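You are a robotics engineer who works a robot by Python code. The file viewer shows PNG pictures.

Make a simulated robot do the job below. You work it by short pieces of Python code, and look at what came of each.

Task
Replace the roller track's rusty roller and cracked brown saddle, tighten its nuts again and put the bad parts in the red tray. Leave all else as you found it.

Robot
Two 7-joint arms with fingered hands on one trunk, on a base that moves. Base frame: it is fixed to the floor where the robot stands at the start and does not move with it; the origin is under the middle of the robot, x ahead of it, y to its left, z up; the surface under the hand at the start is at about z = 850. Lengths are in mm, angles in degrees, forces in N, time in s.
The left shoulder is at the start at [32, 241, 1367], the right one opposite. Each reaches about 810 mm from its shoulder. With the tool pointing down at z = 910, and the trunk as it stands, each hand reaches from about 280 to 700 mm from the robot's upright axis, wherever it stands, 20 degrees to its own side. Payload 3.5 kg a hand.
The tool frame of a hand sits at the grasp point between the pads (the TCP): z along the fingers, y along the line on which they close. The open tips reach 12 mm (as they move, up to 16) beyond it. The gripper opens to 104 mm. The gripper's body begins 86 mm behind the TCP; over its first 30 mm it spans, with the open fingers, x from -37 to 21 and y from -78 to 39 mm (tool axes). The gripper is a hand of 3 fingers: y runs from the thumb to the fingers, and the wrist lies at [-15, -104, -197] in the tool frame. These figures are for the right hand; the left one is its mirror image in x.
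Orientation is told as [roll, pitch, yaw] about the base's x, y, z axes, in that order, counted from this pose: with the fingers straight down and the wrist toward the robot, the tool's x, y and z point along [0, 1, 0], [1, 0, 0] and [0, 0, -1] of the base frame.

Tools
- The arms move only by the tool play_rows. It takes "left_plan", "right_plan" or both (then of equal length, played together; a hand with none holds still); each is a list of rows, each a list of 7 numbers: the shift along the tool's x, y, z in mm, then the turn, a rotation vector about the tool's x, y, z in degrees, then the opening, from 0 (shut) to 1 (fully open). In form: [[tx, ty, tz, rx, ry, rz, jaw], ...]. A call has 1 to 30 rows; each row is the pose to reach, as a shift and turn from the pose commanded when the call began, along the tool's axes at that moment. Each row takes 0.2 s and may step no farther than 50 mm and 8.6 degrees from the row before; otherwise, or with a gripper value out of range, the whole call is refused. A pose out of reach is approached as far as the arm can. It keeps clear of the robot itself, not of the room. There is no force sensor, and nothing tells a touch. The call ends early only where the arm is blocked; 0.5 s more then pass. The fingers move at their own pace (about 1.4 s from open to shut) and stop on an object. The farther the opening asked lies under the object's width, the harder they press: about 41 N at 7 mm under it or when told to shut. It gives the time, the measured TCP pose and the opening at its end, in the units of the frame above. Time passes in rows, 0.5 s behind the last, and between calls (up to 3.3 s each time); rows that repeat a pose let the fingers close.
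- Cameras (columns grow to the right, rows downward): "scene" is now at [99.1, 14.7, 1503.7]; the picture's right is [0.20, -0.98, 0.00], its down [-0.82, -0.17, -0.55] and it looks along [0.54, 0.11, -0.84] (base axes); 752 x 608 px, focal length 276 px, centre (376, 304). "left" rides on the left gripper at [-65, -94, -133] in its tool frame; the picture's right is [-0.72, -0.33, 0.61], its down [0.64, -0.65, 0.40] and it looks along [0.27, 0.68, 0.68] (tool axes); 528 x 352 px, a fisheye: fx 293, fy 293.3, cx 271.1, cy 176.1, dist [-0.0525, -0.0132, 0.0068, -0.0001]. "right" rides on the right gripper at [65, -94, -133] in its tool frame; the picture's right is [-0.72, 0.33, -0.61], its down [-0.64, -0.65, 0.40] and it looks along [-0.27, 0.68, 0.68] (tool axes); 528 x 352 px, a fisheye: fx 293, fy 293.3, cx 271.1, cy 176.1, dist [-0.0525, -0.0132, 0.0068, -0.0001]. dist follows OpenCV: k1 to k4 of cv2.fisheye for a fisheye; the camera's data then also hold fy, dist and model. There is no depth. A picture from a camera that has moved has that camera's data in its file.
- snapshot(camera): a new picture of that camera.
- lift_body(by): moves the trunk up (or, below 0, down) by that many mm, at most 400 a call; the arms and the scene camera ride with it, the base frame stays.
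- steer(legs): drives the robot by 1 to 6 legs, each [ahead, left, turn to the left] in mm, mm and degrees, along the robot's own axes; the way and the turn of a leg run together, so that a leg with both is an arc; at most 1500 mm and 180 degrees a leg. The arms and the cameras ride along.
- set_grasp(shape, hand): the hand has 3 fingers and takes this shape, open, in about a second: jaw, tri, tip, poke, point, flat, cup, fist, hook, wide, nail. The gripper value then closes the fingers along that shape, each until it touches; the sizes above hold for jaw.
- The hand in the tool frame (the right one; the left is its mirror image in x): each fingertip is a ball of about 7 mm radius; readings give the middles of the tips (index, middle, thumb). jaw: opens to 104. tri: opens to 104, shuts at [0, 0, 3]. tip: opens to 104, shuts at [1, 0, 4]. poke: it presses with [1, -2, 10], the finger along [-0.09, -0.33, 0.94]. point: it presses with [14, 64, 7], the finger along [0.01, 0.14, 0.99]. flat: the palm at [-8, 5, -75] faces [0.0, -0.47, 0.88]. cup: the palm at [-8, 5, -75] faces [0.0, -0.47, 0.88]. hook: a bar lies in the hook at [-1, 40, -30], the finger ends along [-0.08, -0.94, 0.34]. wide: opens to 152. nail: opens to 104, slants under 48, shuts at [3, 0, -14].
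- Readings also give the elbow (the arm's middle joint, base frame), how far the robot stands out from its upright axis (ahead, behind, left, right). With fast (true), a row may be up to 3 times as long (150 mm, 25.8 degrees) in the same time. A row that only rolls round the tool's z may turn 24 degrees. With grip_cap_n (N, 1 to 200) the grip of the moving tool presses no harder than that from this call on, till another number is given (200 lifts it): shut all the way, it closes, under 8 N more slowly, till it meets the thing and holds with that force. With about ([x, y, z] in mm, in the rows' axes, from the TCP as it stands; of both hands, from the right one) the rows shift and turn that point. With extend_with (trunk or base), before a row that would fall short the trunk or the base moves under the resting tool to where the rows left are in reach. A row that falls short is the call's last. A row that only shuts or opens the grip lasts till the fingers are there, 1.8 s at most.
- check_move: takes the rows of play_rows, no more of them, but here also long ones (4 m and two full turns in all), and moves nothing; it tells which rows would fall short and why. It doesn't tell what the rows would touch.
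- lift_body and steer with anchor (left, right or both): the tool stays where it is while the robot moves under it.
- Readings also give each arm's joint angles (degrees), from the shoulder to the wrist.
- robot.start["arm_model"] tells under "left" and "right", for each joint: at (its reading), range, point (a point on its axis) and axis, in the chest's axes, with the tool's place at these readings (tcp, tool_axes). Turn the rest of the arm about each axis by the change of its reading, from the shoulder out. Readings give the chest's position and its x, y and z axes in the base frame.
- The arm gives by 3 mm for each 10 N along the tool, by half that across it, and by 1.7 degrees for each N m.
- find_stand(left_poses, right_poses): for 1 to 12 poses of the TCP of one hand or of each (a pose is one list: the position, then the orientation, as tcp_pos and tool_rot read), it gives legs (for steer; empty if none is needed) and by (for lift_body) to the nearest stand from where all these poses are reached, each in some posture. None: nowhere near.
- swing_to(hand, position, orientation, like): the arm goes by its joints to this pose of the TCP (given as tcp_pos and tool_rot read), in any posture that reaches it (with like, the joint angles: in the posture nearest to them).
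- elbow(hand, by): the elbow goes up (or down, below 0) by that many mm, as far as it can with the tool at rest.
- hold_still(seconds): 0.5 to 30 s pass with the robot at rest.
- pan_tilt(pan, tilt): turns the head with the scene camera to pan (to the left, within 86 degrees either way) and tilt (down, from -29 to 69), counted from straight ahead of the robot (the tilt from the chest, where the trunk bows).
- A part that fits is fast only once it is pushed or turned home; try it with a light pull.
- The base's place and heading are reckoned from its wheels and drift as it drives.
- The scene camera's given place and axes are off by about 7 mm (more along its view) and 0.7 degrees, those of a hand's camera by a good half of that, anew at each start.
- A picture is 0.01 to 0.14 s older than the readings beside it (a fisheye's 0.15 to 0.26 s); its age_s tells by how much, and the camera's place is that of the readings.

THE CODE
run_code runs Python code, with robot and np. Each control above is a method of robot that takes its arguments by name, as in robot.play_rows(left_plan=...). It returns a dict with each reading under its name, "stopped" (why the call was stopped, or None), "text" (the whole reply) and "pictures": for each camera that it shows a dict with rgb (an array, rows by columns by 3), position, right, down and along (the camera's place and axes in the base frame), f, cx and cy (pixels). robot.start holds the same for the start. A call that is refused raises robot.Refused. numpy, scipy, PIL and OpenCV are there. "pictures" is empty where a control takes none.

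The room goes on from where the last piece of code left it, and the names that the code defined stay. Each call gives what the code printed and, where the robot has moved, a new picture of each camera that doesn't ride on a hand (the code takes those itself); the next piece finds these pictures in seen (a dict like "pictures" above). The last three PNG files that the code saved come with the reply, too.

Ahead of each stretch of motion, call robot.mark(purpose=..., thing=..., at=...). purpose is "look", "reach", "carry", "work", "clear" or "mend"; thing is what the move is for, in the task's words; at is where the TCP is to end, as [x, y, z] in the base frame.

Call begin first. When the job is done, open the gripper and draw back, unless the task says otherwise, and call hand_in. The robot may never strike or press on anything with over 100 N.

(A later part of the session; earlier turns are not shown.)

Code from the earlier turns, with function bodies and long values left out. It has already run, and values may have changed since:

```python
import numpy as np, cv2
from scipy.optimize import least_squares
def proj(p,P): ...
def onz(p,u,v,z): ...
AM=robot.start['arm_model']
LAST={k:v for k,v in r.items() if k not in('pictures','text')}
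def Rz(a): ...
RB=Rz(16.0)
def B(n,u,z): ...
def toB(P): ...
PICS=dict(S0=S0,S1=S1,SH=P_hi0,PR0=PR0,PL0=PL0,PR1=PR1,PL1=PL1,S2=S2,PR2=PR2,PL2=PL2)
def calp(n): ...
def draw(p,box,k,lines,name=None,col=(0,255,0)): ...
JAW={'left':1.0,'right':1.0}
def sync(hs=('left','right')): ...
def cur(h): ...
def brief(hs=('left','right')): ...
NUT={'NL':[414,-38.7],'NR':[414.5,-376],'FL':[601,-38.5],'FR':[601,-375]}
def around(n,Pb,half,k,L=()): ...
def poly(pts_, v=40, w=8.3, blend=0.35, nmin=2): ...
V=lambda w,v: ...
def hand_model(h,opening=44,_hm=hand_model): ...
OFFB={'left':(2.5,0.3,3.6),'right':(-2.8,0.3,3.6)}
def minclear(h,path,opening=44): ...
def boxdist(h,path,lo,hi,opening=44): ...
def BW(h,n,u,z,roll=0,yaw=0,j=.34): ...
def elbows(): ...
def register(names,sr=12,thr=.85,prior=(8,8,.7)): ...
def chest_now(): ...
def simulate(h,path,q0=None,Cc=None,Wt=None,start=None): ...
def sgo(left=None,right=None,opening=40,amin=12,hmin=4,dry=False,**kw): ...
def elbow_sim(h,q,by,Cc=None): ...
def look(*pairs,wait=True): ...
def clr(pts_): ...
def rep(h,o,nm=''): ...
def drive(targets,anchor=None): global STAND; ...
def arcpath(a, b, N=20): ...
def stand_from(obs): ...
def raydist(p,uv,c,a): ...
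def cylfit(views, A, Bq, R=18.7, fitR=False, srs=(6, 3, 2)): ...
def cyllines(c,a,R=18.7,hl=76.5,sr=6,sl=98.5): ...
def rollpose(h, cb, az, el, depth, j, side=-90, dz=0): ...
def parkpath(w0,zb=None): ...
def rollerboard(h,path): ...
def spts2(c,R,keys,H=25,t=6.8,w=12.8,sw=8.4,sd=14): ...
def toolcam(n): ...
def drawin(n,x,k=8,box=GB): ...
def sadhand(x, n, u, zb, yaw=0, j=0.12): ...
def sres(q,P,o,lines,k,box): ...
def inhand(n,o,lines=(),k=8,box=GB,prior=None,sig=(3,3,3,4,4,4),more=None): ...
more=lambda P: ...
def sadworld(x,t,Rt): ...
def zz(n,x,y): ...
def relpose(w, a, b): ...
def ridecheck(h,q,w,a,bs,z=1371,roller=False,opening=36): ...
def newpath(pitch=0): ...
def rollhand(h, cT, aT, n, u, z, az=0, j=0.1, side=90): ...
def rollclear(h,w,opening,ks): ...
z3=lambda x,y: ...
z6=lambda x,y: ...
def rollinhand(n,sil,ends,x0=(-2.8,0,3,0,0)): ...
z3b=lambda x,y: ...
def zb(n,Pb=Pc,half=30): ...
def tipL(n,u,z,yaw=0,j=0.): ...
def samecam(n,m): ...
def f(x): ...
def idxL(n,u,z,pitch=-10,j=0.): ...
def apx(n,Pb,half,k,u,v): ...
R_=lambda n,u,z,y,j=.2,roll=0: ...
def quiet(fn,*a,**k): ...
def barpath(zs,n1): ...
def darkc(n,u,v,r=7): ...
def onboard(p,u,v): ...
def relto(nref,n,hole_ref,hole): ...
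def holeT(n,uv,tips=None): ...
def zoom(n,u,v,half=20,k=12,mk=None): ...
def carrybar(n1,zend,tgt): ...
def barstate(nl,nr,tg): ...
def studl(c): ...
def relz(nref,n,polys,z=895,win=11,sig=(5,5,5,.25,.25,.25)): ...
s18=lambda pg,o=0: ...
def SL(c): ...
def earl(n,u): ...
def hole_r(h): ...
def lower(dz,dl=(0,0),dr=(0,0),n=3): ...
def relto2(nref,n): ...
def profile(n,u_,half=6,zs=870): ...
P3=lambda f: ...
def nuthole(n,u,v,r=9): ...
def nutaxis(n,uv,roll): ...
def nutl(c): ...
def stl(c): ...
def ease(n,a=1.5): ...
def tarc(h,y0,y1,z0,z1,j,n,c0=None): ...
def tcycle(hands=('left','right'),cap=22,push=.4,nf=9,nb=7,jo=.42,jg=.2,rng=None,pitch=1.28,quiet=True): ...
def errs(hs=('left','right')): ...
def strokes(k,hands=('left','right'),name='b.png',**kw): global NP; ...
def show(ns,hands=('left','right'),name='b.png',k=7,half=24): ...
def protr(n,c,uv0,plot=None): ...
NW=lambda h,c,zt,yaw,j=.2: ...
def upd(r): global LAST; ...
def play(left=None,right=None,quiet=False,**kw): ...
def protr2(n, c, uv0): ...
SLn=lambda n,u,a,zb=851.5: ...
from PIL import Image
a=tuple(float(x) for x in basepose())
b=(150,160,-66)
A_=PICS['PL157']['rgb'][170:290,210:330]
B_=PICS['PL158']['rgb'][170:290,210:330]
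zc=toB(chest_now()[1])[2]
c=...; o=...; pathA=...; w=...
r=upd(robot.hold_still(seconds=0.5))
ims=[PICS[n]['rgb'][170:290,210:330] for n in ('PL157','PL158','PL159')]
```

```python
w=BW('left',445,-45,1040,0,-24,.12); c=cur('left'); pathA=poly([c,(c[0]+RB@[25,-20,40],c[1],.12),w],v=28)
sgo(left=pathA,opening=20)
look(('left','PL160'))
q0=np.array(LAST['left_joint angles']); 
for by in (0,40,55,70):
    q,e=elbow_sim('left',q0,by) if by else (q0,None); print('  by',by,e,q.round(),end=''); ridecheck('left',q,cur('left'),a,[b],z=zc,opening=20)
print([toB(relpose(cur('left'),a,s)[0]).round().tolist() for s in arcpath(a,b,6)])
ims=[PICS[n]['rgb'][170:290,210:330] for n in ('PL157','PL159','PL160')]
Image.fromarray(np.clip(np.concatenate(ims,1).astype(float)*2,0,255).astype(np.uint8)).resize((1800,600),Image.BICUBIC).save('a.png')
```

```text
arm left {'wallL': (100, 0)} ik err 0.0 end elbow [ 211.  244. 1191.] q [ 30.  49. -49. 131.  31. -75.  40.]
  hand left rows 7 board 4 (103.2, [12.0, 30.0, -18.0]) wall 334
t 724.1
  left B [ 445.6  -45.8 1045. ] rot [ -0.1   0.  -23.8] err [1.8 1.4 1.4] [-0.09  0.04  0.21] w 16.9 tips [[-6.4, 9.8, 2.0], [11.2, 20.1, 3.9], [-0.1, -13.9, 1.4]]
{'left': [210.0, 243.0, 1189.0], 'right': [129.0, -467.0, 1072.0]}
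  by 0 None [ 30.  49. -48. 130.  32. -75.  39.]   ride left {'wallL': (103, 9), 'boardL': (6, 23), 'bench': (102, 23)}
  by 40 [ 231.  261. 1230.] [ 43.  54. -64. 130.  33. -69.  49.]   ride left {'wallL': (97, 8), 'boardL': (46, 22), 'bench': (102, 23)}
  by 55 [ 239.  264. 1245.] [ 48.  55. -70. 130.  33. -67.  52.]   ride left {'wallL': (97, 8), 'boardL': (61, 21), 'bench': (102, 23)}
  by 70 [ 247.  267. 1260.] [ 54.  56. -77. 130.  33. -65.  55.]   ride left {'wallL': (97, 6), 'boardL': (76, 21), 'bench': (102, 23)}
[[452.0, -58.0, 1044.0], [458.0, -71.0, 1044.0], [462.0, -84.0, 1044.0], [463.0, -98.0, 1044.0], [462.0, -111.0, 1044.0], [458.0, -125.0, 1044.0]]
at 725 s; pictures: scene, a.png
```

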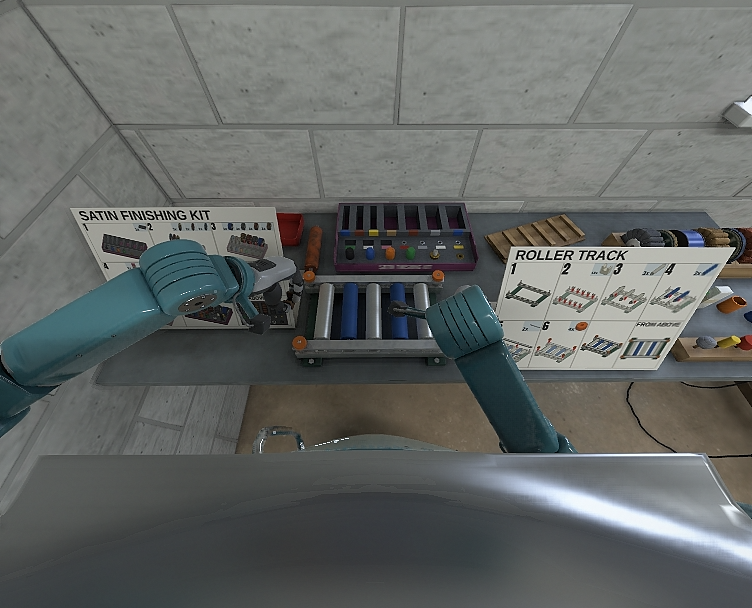

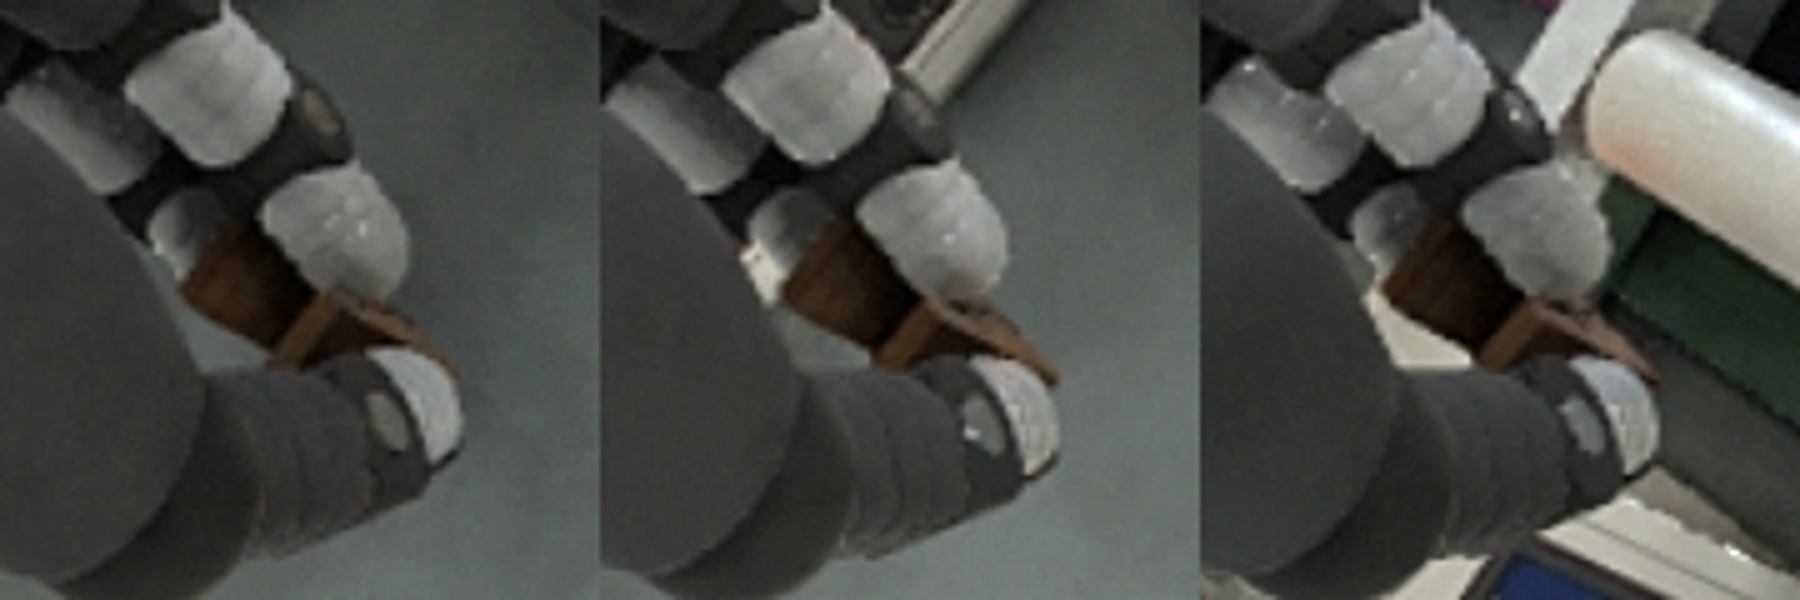

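```python
r=upd(robot.elbow(hand='left',by=60)); print(r['stopped'],elbows(),LAST['left_joint angles']); brief(['left'])
zc=toB(chest_now()[1])[2]
m1=ridecheck('left',np.array(LAST['left_joint angles']),cur('left'),a,[b],z=zc,opening=20); m2=ridecheck('right',np.array(LAST['right_joint angles']),cur('right'),a,[b],z=zc,opening=45)
assert min(m1,m2)>45 and LAST['left_fingertips'][1][1]>18
drive([b])
look(('left','PL161'),('scene','PS161'))
ims=[PICS[n]['rgb'][170:290,210:330] for n in ('PL157','PL160','PL161')]
Image.fromarray(np.clip(np.concatenate(ims,1).astype(float)*2,0,255).astype(np.uint8)).resize((1800,600),Image.BICUBIC).save('a.png')
Image.fromarray(PICS['PL161']['rgb']).resize((1584,1056),Image.BICUBIC).save('b.png')
```

```text
None {'left': [241.0, 263.0, 1247.0], 'right': [127.0, -464.0, 1070.0]} [50.2, 55.8, -72.1, 130.5, 32.8, -66.7, 53.0]
  left B [ 445.8  -45.4 1044.7] rot [ -0.1  -0.1 -23.8] err [2.1 1.8 1.1] [-0.13 -0.05  0.21] w 16.9 tips [[-6.4, 9.8, 2.0], [11.2, 20.1, 3.9], [-0.1, -13.9, 1.4]]
   ride left {'wallL': (96, 7), 'boardL': (65, 21), 'bench': (102, 23)}
   ride right {'boardR': (77, 0), 'bench': (79, 5)}
legs [[-133.1, 382.6, -65.9]] stopped None base (np.float64(154.7), np.float64(168.4), np.float64(-64.69)) t 729.2 {'left': [658.0, 209.0, 1248.0], 'right': [-46.0, -6.0, 1070.0]}
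  left B [ 466.9 -109.8 1043.3] rot [ -0.   -0.1 -88.2] err [0. 0. 0.] [0. 0. 0.] w 16.8 tips [[-6.4, 9.8, 2.0], [11.2, 20.1, 3.9], [-0.1, -13.9, 1.4]]
  right B [ 166.2 -206.7 1021.8] rot [  0.    0.1 -99.5] err [0. 0. 0.] [0. 0. 0.] w 45.3 tips [[6.3, 28.6, 4.1], [-10.4, 28.3, 4.1], [0.7, -30.5, 3.1]]
at 730 s; pictures: scene, a.png, b.png
```

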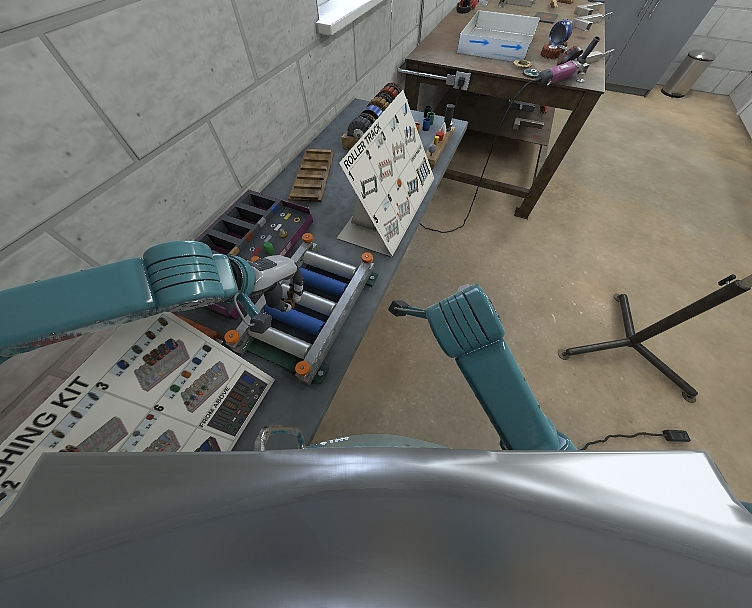

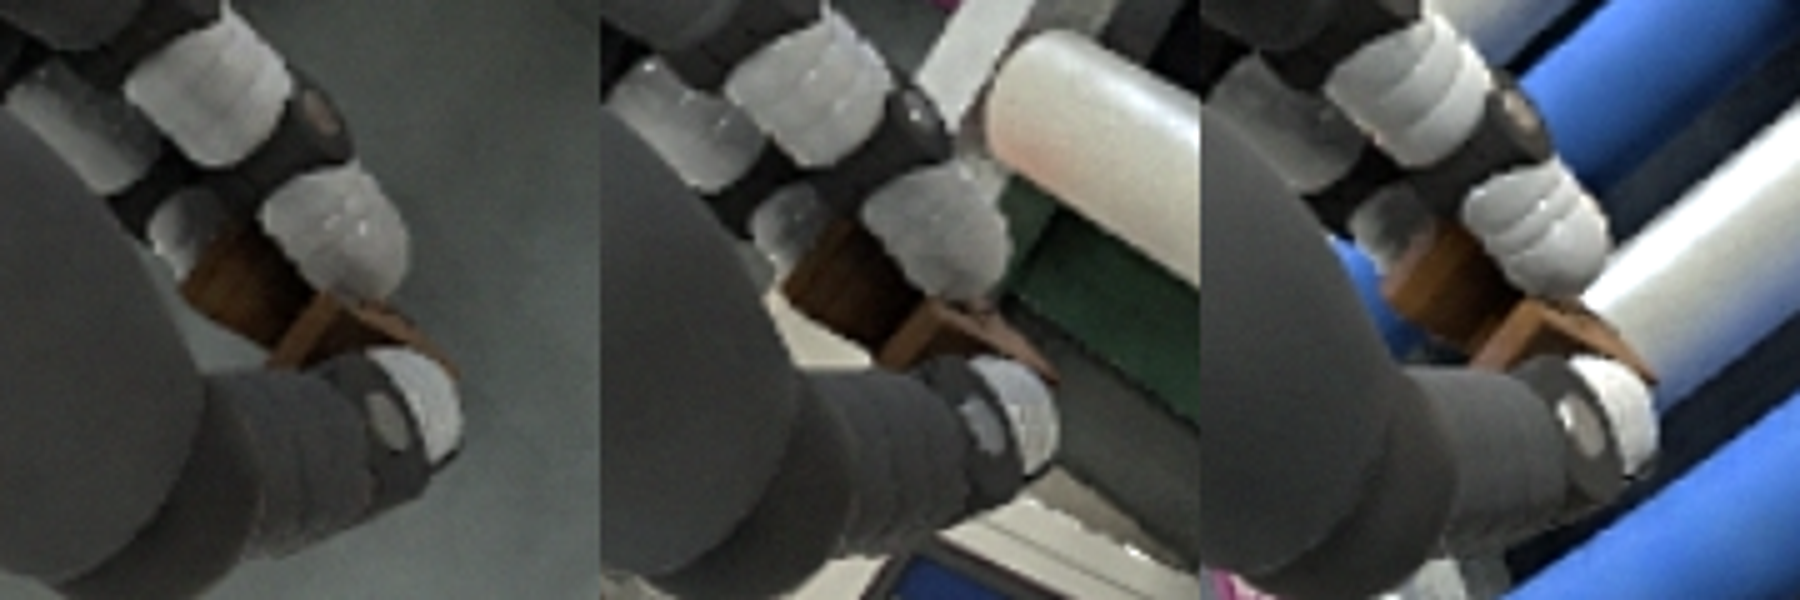

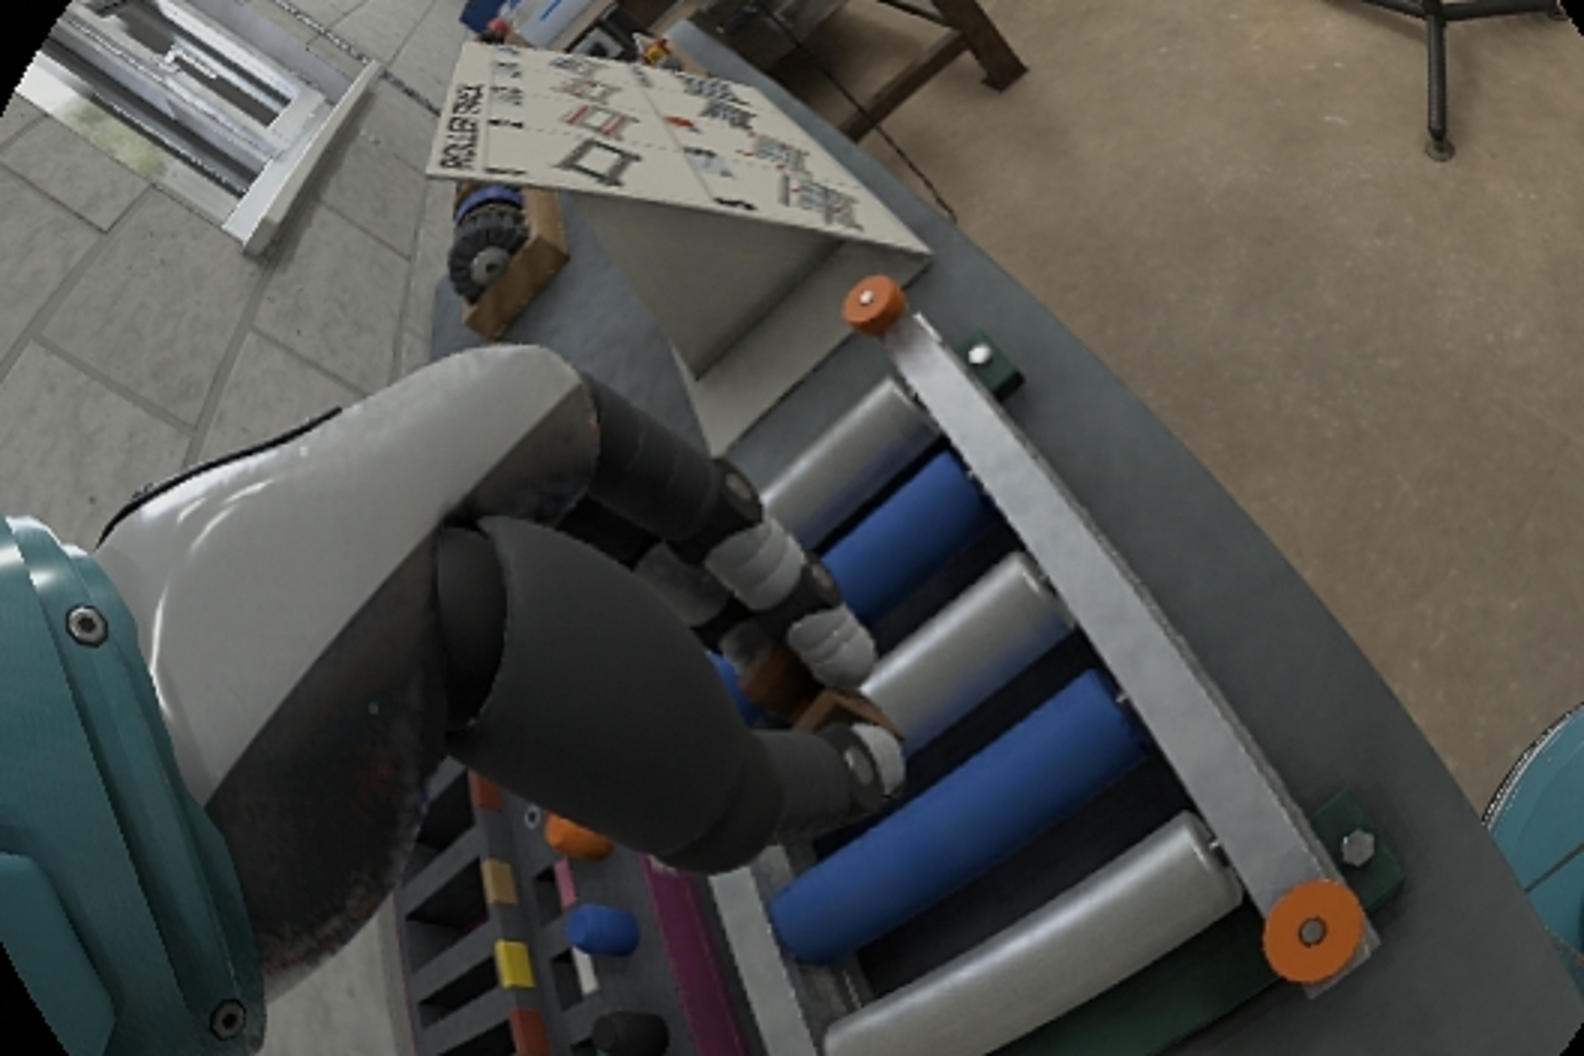

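```python
print(NUT)
stand_from([('PL161',(412.1,-42.2,926.5),(437.2,309.8)),('PL161',(412.6,-379.2,926.5),(288.2,98.8)),('PS161',(412.1,-42.2,926.5),(302.5,368.3)),('PS161',(412.6,-379.2,926.5),(367,256.5)),('PS161',(598.8,-42.1,926.5),(232,336)),('PS161',(599.2,-378.5,926.5),(307.5,236.5))])
register(['PS161','PL161']); brief(['left']); print(elbows(),LAST['left_joint angles'],toB(chest_now()[1]).round())
```

```text
{'NL': [412.16119274154596, -42.36177144803759], 'NR': [412.471360788826, -379.2556521933818], 'FL': [598.7771701344169, -42.11924336906374], 'FR': [599.209361944649, -378.45452618396376]}
stand [-13.42  -3.15  -0.09] -> [-18.18 -20.39  -1.88] res 1.59
base (np.float64(155.3), np.float64(162.9), np.float64(-66.48))
stand 9 [-18.18 -20.39  -1.88] -> [-19.55 -20.14  -1.94] sd [0.56 0.58 0.06] {'PS161': 13, 'PL161': 4} med res 0.24 base (np.float64(154.3), np.float64(163.9), np.float64(-66.54))
  left B [ 457.8 -124.5 1043.1] rot [ -0.1  -0.1 -90. ] err [ 0.5 -0.1 -0.2] [ 0.   0.1 -0. ] w 16.8 tips [[-6.4, 9.8, 2.0], [11.2, 20.1, 3.9], [-0.1, -13.9, 1.4]]
{'left': [661.0, 186.0, 1250.0], 'right': [-52.0, -4.0, 1070.0]} [50.1, 55.8, -72.1, 130.4, 32.8, -66.7, 52.9] [ 158.  154. 1372.]
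at 730 s; pictures: none, as the robot has not moved
```

```python
def trayl(n0=775,n1=925,u0=28,u1=295,z=886):
    c=[(n0,u0,z),(n1,u0,z),(n1,u1,z),(n0,u1,z),(n0,u0,z)]
    return [np.linspace(c[i],c[i+1],20) for i in range(4)]
ims=[around(n,(850,130,880),110,4,trayl()) for n in ('PL110','PL63','PL135')]+[around('PS157',(850,60,880),44,10,trayl())]
Image.fromarray(np.concatenate([np.concatenate(ims[:2],1),np.concatenate(ims[2:],1)],0)).save('a.png')
for n in ('PL110','PL63','PL135'): print(n,toB(calp(n)['position']).round(),proj(calp(n),B(850,130,880)).round())
```

```text
PL110 [ 616. -182. 1059.] [269.  40.]
PL63 [ 810.  317. 1055.] [237. 420.]
PL135 [ 356. -149. 1077.] [224.  44.]
at 730 s; pictures: a.png
```

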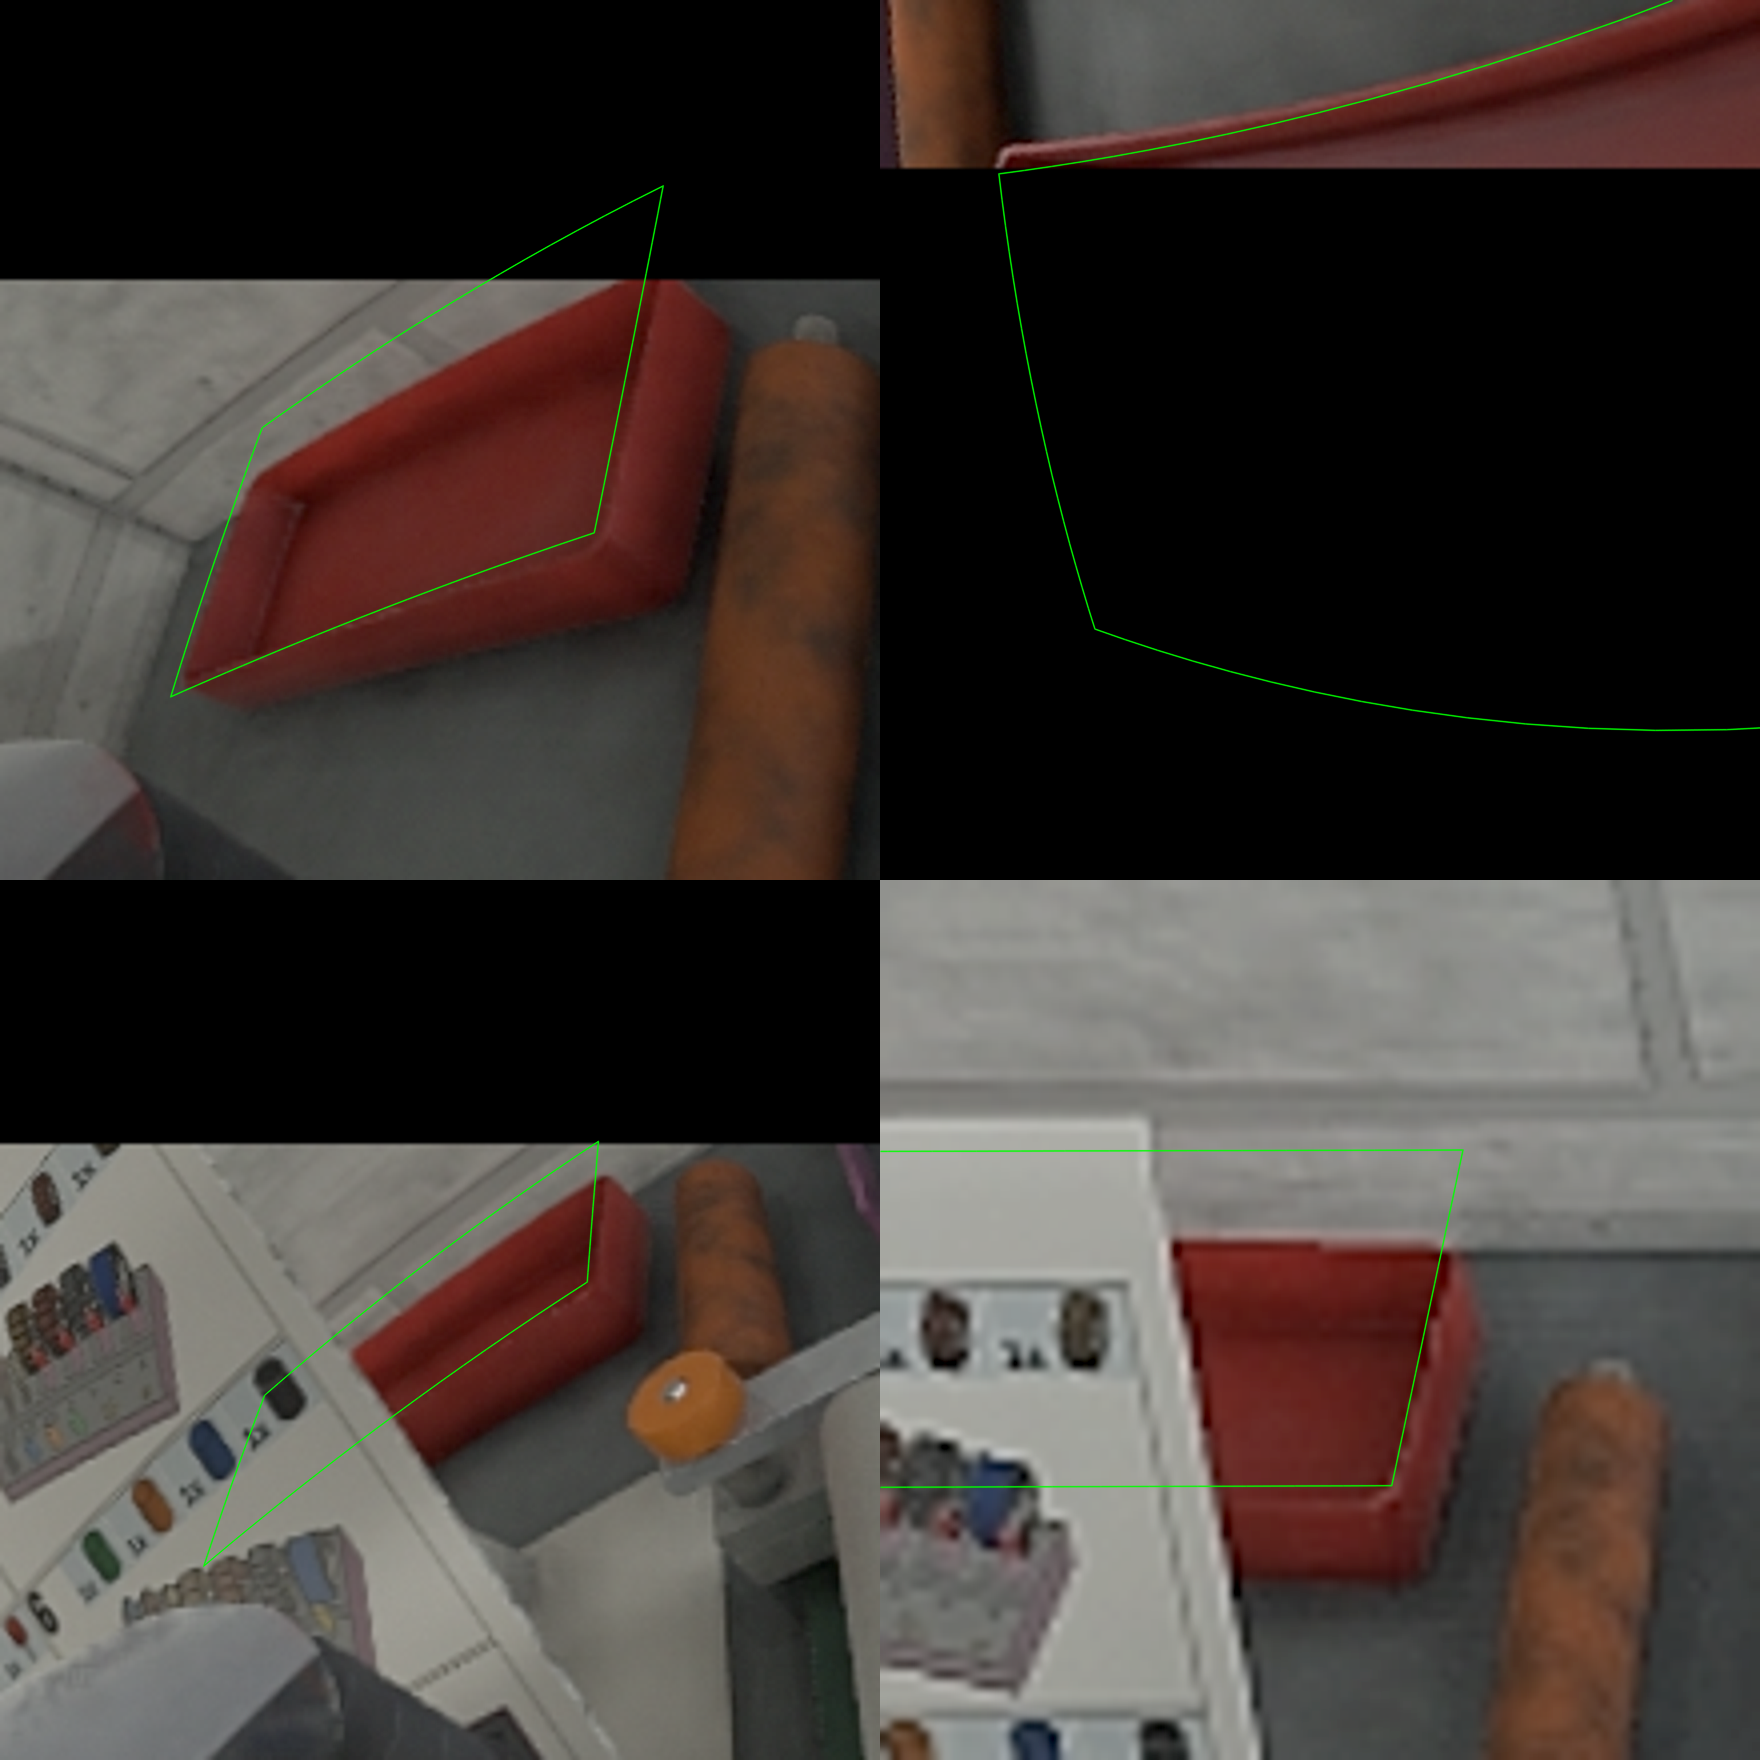

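```python
c1=(850,130,880)
ob=[('PL110',0,0,apx('PL110',c1,110,4,603,540)),('PL110',0,1,apx('PL110',c1,110,4,183,680)),('PL110',1,1,apx('PL110',c1,110,4,257,476)),
    ('PL63',0,0,apx('PL63',c1,110,4,123,150)),('PL135',1,0,apx('PL135',c1,110,4,607,297)),('PL135',0,0,apx('PL135',c1,110,4,597,410)),
    ('PS157',1,0,apx('PS157',(850,60,880),44,10,570,363)),('PS157',0,0,apx('PS157',(850,60,880),44,10,515,620))]
f=lambda x:np.concatenate([proj(calp(n),B(x[i],x[2+j],x[4]))-np.array(uv) for n,i,j,uv in ob])
s=least_squares(f,[775,880,28,280,886]); print(s.x.round(1),s.fun.round(1)); TR=s.x
TL=lambda: trayl(*TR)
ims=[around(n,c1,110,4,TL()) for n in ('PL110','PL63','PL135')]+[around('PS157',(850,60,880),44,10,TL())]
Image.fromarray(np.concatenate([np.concatenate(ims[:2],1),np.concatenate(ims[2:],1)],0)).save('a.png')
Image.fromarray(PICS['PL63']['rgb']).resize((1056,704)).save('b.png')
```

```text
[771.4 884.8  25.9 275.2 884.4] [-0.4  1.1  1.6  4.2  0.9  1.2 -1.2  3.2 -1.5 -1.3 -1.  -1.1  0.3 -0.5  0.3 -0.2]
at 730 s; pictures: a.png, b.png
```

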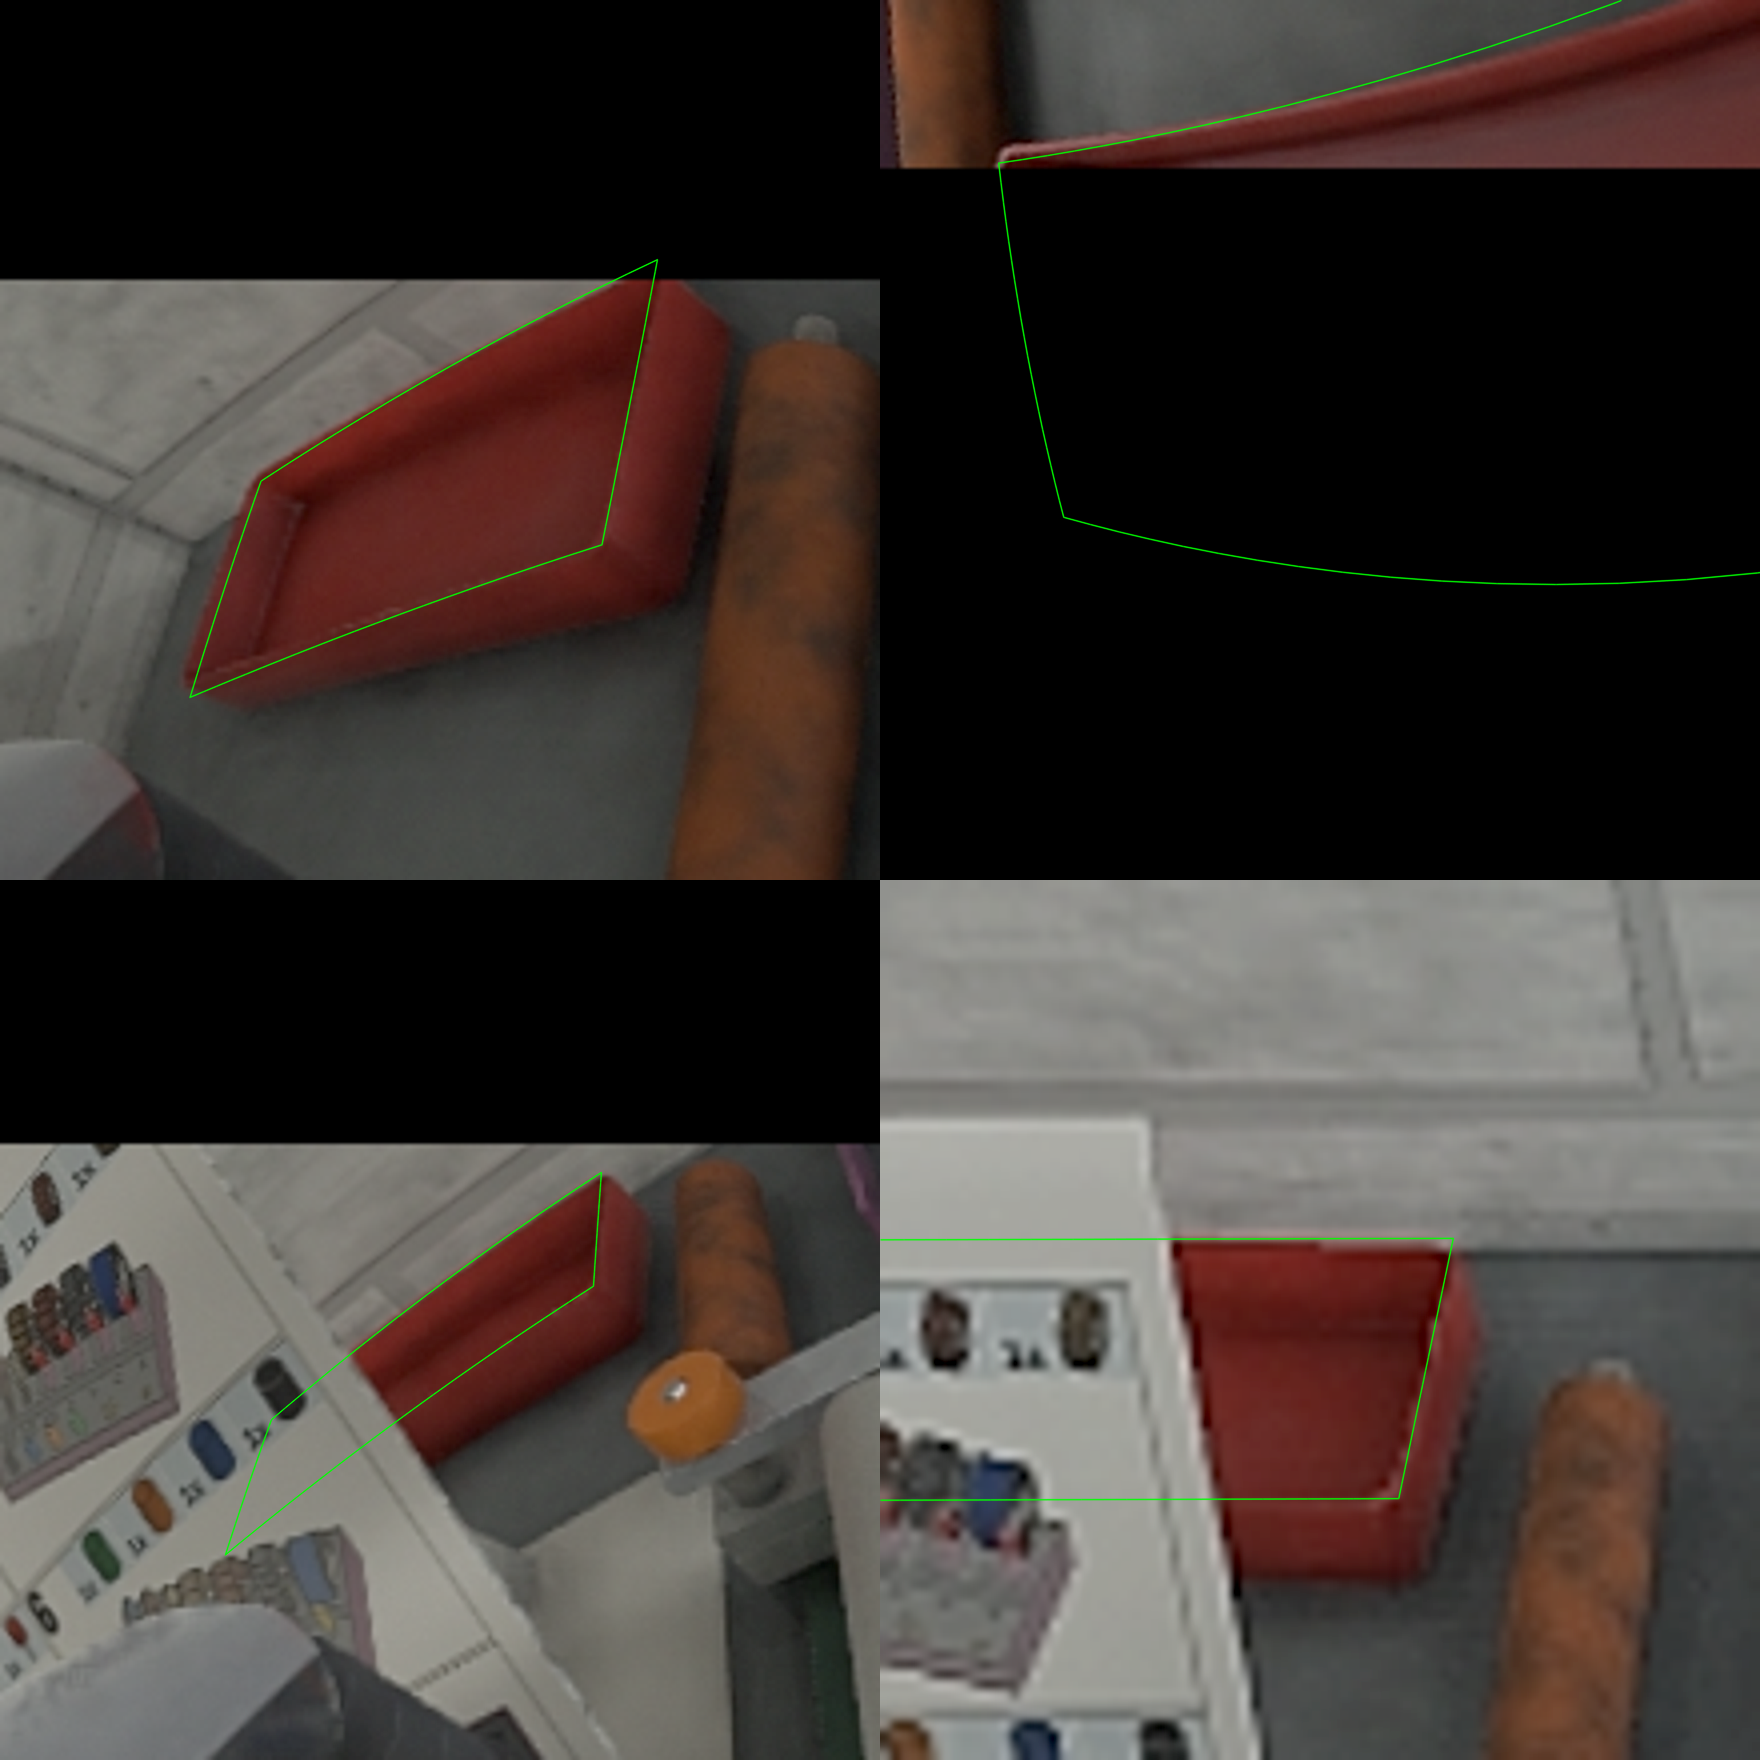

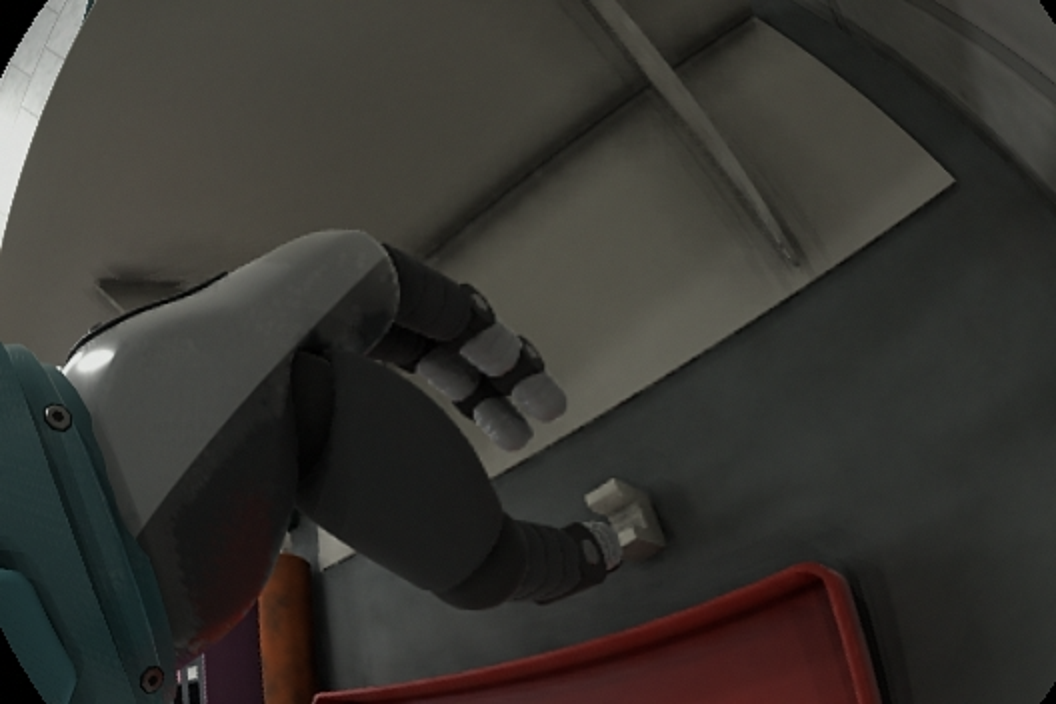

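```python
ob2=ob+[('PL63',0,1,(418.5,280.0))]
def tcorner(x,i,j): return np.r_[x[0],x[1],x[4]]+Rz(x[5])@[(i-.5)*x[2],(j-.5)*x[3],0]
f=lambda x:np.concatenate([proj(calp(n),B(*tcorner(x,i,j)))-np.array(uv) for n,i,j,uv in ob2])
s=least_squares(f,[828,150,113,250,885,0]); TRX=s.x; print(s.x.round(1),s.fun.round(1)); print([tcorner(TRX,i,j).round().tolist() for i in (0,1) for j in (0,1)])
def trayl2(x=None,inset=0,z=None):
    x=(TRX if x is None else x).copy(); x[2]-=2*inset; x[3]-=2*inset
    if z is not None: x[4]=z
    c=[tcorner(x,*ij) for ij in ((0,0),(1,0),(1,1),(0,1),(0,0))]; return [np.linspace(c[i],c[i+1],20) for i in range(4)]
def traydist(X,R,wall=6):
    # distance of spheres (bench frame) to the four walls of the tray
    Y=(X-[TRX[0],TRX[1],0])@Rz(TRX[5]); hn,hu=TRX[2]/2,TRX[3]/2; d=[]
    for lo,hi in (((-hn,-hu),(-hn+wall,hu)),((hn-wall,-hu),(hn,hu)),((-hn,-hu),(hn,-hu+wall)),((-hn,hu-wall),(hn,hu))):
        lo=np.r_[lo,851];hi=np.r_[hi,TRX[4]]; d.append((np.linalg.norm(np.maximum(0,np.maximum(lo-Y,Y-hi)),axis=1)-R).min())
    return np.round(d,1)
def handtray(w,opening,h='left'):
    P,R=hand_model(h,opening); return traydist((w[0]+P@w[1].T)@RB,R)
print(OFFB, np.array(AM['left']['range']).tolist())
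c=cur('left')
for yawT in (-90,-70,-55):
    p=poly([c,BW('left',560,-145,1020,0,-90,.12),BW('left',735,-150,1005,0,-90,.12),BW('left',785,-20,975,0,-90,.12),BW('left',806,80,930,0,yawT,.12),BW('left',806,80,870,0,yawT,.12)],v=35)
    o=simulate('left',p); rep('left',o,str(yawT)); print(minclear('left',p,20),[round(clr(x[1])) for x in o],handtray(p[-1],34)); print('   q5',[round(x[0][4]) for x in o],'\n   q6',[round(x[0][5]) for x in o])
```

```text
[832.2 158.9 111.6 269.4 883.2  -2.5] [-0.3  2.5 -0.9  1.  -1.2  0.3  0.   2.5  0.4 -1.3 -1.  -0.1  1.5  0.4  0.1  0.3 -0.2  0.5]
[[771.0, 27.0, 883.0], [782.0, 296.0, 883.0], [882.0, 22.0, 883.0], [894.0, 291.0, 883.0]]
{'left': (2.5, 0.3, 3.6), 'right': (-2.8, 0.3, 3.6)} [[-66.0, 170.0], [-23.0, 147.0], [-147.0, 147.0], [2.0, 144.0], [-164.0, 164.0], [-115.0, 115.0], [-172.0, 172.0]]
   -90 clear 65@5/19 err 0.0 margin 6 elbow [ 663.  304. 1270.] q [ 19.  74. -62.  61. 158. -29. -95.]
(9, (31.2, [-65.0, -97.0, -137.0])) [73, 82, 88, 77, 68, 65, 72, 87, 102, 108, 112, 109, 95, 84, 74, 68, 71, 74, 69] [ 11.3  52.5   5.3 150.5]
   q5 [34, 38, 42, 47, 54, 61, 69, 79, 87, 91, 97, 105, 114, 124, 137, 150, 157, 158, 158] 
   q6 [-64, -58, -53, -48, -44, -41, -38, -37, -37, -35, -33, -31, -29, -27, -26, -26, -27, -28, -29]
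   -70 clear 61@15/19 err 0.0 margin 9 elbow [ 663.  319. 1285.] q [ 13.  77. -60.  74. 155.  -8. -74.]
(9, (31.2, [-65.0, -97.0, -137.0])) [73, 82, 88, 77, 68, 65, 72, 87, 102, 108, 112, 109, 95, 81, 69, 61, 63, 68, 62] [  2.   41.1   4.9 156.1]
   q5 [34, 38, 42, 47, 54, 61, 69, 79, 87, 91, 97, 105, 113, 118, 122, 133, 150, 154, 155] 
   q6 [-64, -58, -53, -48, -44, -41, -38, -37, -37, -35, -33, -31, -28, -23, -15, -9, -6, -7, -8]
   -55 clear 54@19/20 err 0.2 margin 15 elbow [ 666.  317. 1293.] q [ 18.  79. -68.  80.   4.  -8.  91.]
(9, (31.1, [-65.0, -97.0, -137.0])) [73, 83, 88, 77, 68, 65, 74, 87, 102, 108, 113, 108, 95, 81, 71, 63, 58, 61, 59, 54] [ -4.7  34.3   7.  163.7]
   q5 [34, 38, 42, 47, 54, 62, 70, 79, 87, 92, 98, 106, 113, 112, 102, 75, 34, 15, 6, 4] 
   q6 [-64, -58, -53, -48, -44, -40, -38, -37, -37, -35, -33, -30, -28, -21, -14, -9, -9, -10, -8, -8]
at 730 s; pictures: none, as the robot has not moved
```

```python
c=cur('left')
p=poly([c,BW('left',560,-147,1020,0,-90,.12),BW('left',735,-152,1005,0,-90,.12),BW('left',785,-20,975,0,-90,.12),BW('left',806,86,925,0,-90,.12)],v=36)
print(boxdist('left',p,(672,-505,851),(900,-88,925),20).min())
sgo(left=p,opening=20)
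look(('left','PL162')); print(LAST['left_joint angles'])
im=draw(calp('PL162'),(0,0,528,352),3,trayl2()+cyllines(B(742,-26,870.5),B(1,0,0)),name='a.png')
```

```text
52.8
 arm left {'wallL': (64, 16), 'wallB': (74, 16), 'boardL': (66, 5)} ik err 0.0 end elbow [ 670.  325. 1322.] q [ 19.  84. -63.  74. 159. -27. -90.]
  hand left rows 17 board 9 (31.8, [-65.0, -97.0, -137.0]) wall 60
t 733.5
  left B [803.6  85.8 928.4] rot [ -0.1  -0.1 -90. ] err [ 0.1 -0.5 -0.2] [-0.1   0.1  -0.04] w 16.8 tips [[-6.4, 9.8, 2.0], [11.2, 20.1, 3.9], [-0.1, -13.9, 1.4]]
{'left': [669.0, 324.0, 1319.0], 'right': [-52.0, -4.0, 1070.0]}
[15.9, 84.2, -59.8, 73.6, 157.8, -26.9, -89.7]
at 734 s; pictures: scene, a.png
```

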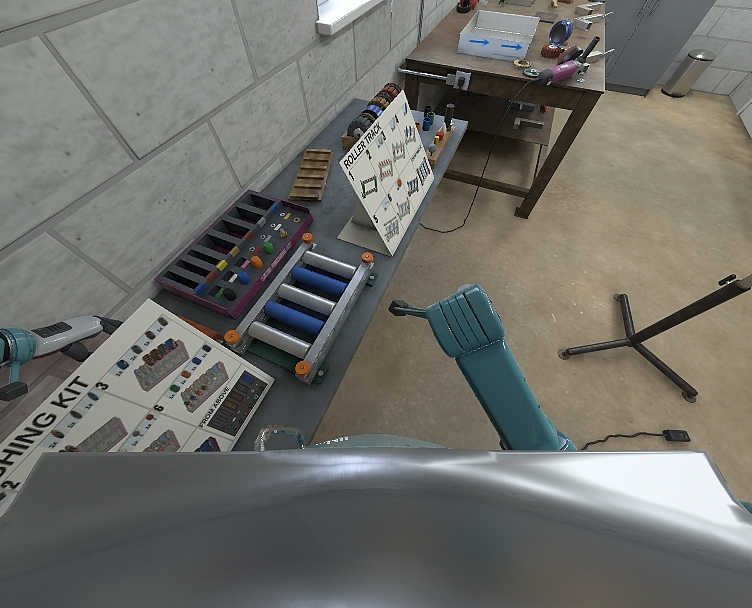

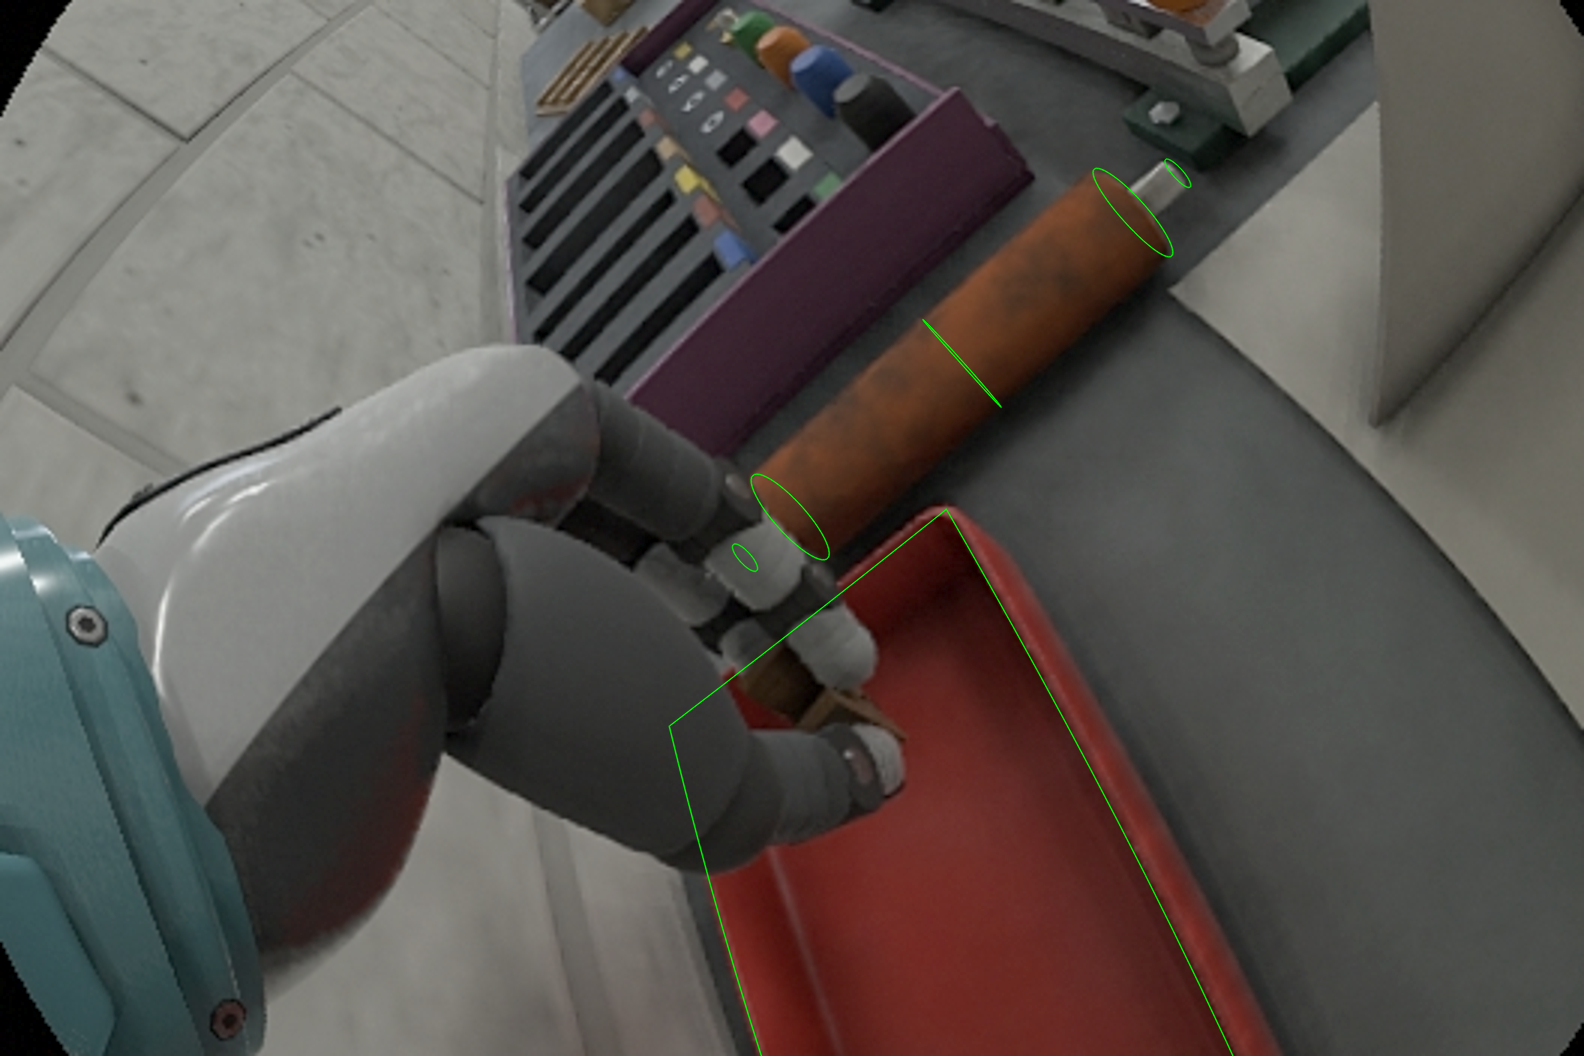

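```python
p_=calp('PL162')
for (x,y) in ((775,850),(835,1050)):
    print([ (z,((toB(onz(p_,x/3-.33,y/3-.33,z))-[TRX[0],TRX[1],0])@Rz(TRX[5])).round(1).tolist()) for z in (853,857,861)])
w=BW('left',806,84,869,0,-90,.12); print(handtray(w,38))
p=poly([cur('left'),V(BW('left',806,84,885,0,-90,.12),22),V(w,10)],v=22)
sgo(left=p,opening=20)
look(('left','PL163'))
im=draw(calp('PL163'),(0,0,528,352),3,trayl2(),name='a.png')
```

```text
[(853, [51.5, -92.6, 853.0]), (857, [48.7, -90.5, 857.0]), (861, [45.9, -88.4, 861.0])]
[(853, [54.0, -23.6, 853.0]), (857, [51.1, -22.9, 857.0]), (861, [48.2, -22.1, 861.0])]
[ 11.   52.5   6.5 145.2]
 arm left {'wallL': (66, 0), 'wallB': (74, 0), 'boardL': (68, 4), 'bench': (101, 4)} ik err 0.2 end elbow [ 661.  307. 1269.] q [ 16.  74. -59.  61. 157. -29. -95.]
  hand left rows 5 board 0 (97.3, [-65.0, -97.0, -137.0]) wall 60
t 735.2
  left B [803.2  83.2 872.5] rot [ -0.1  -0.1 -90. ] err [-0.3 -1.1 -0.1] [-0.1   0.1  -0.04] w 16.8 tips [[-6.4, 9.8, 2.0], [11.2, 20.1, 3.9], [-0.1, -13.9, 1.4]]
{'left': [656.0, 311.0, 1261.0], 'right': [-54.0, -1.0, 1070.0]}
at 736 s; pictures: scene, a.png
```

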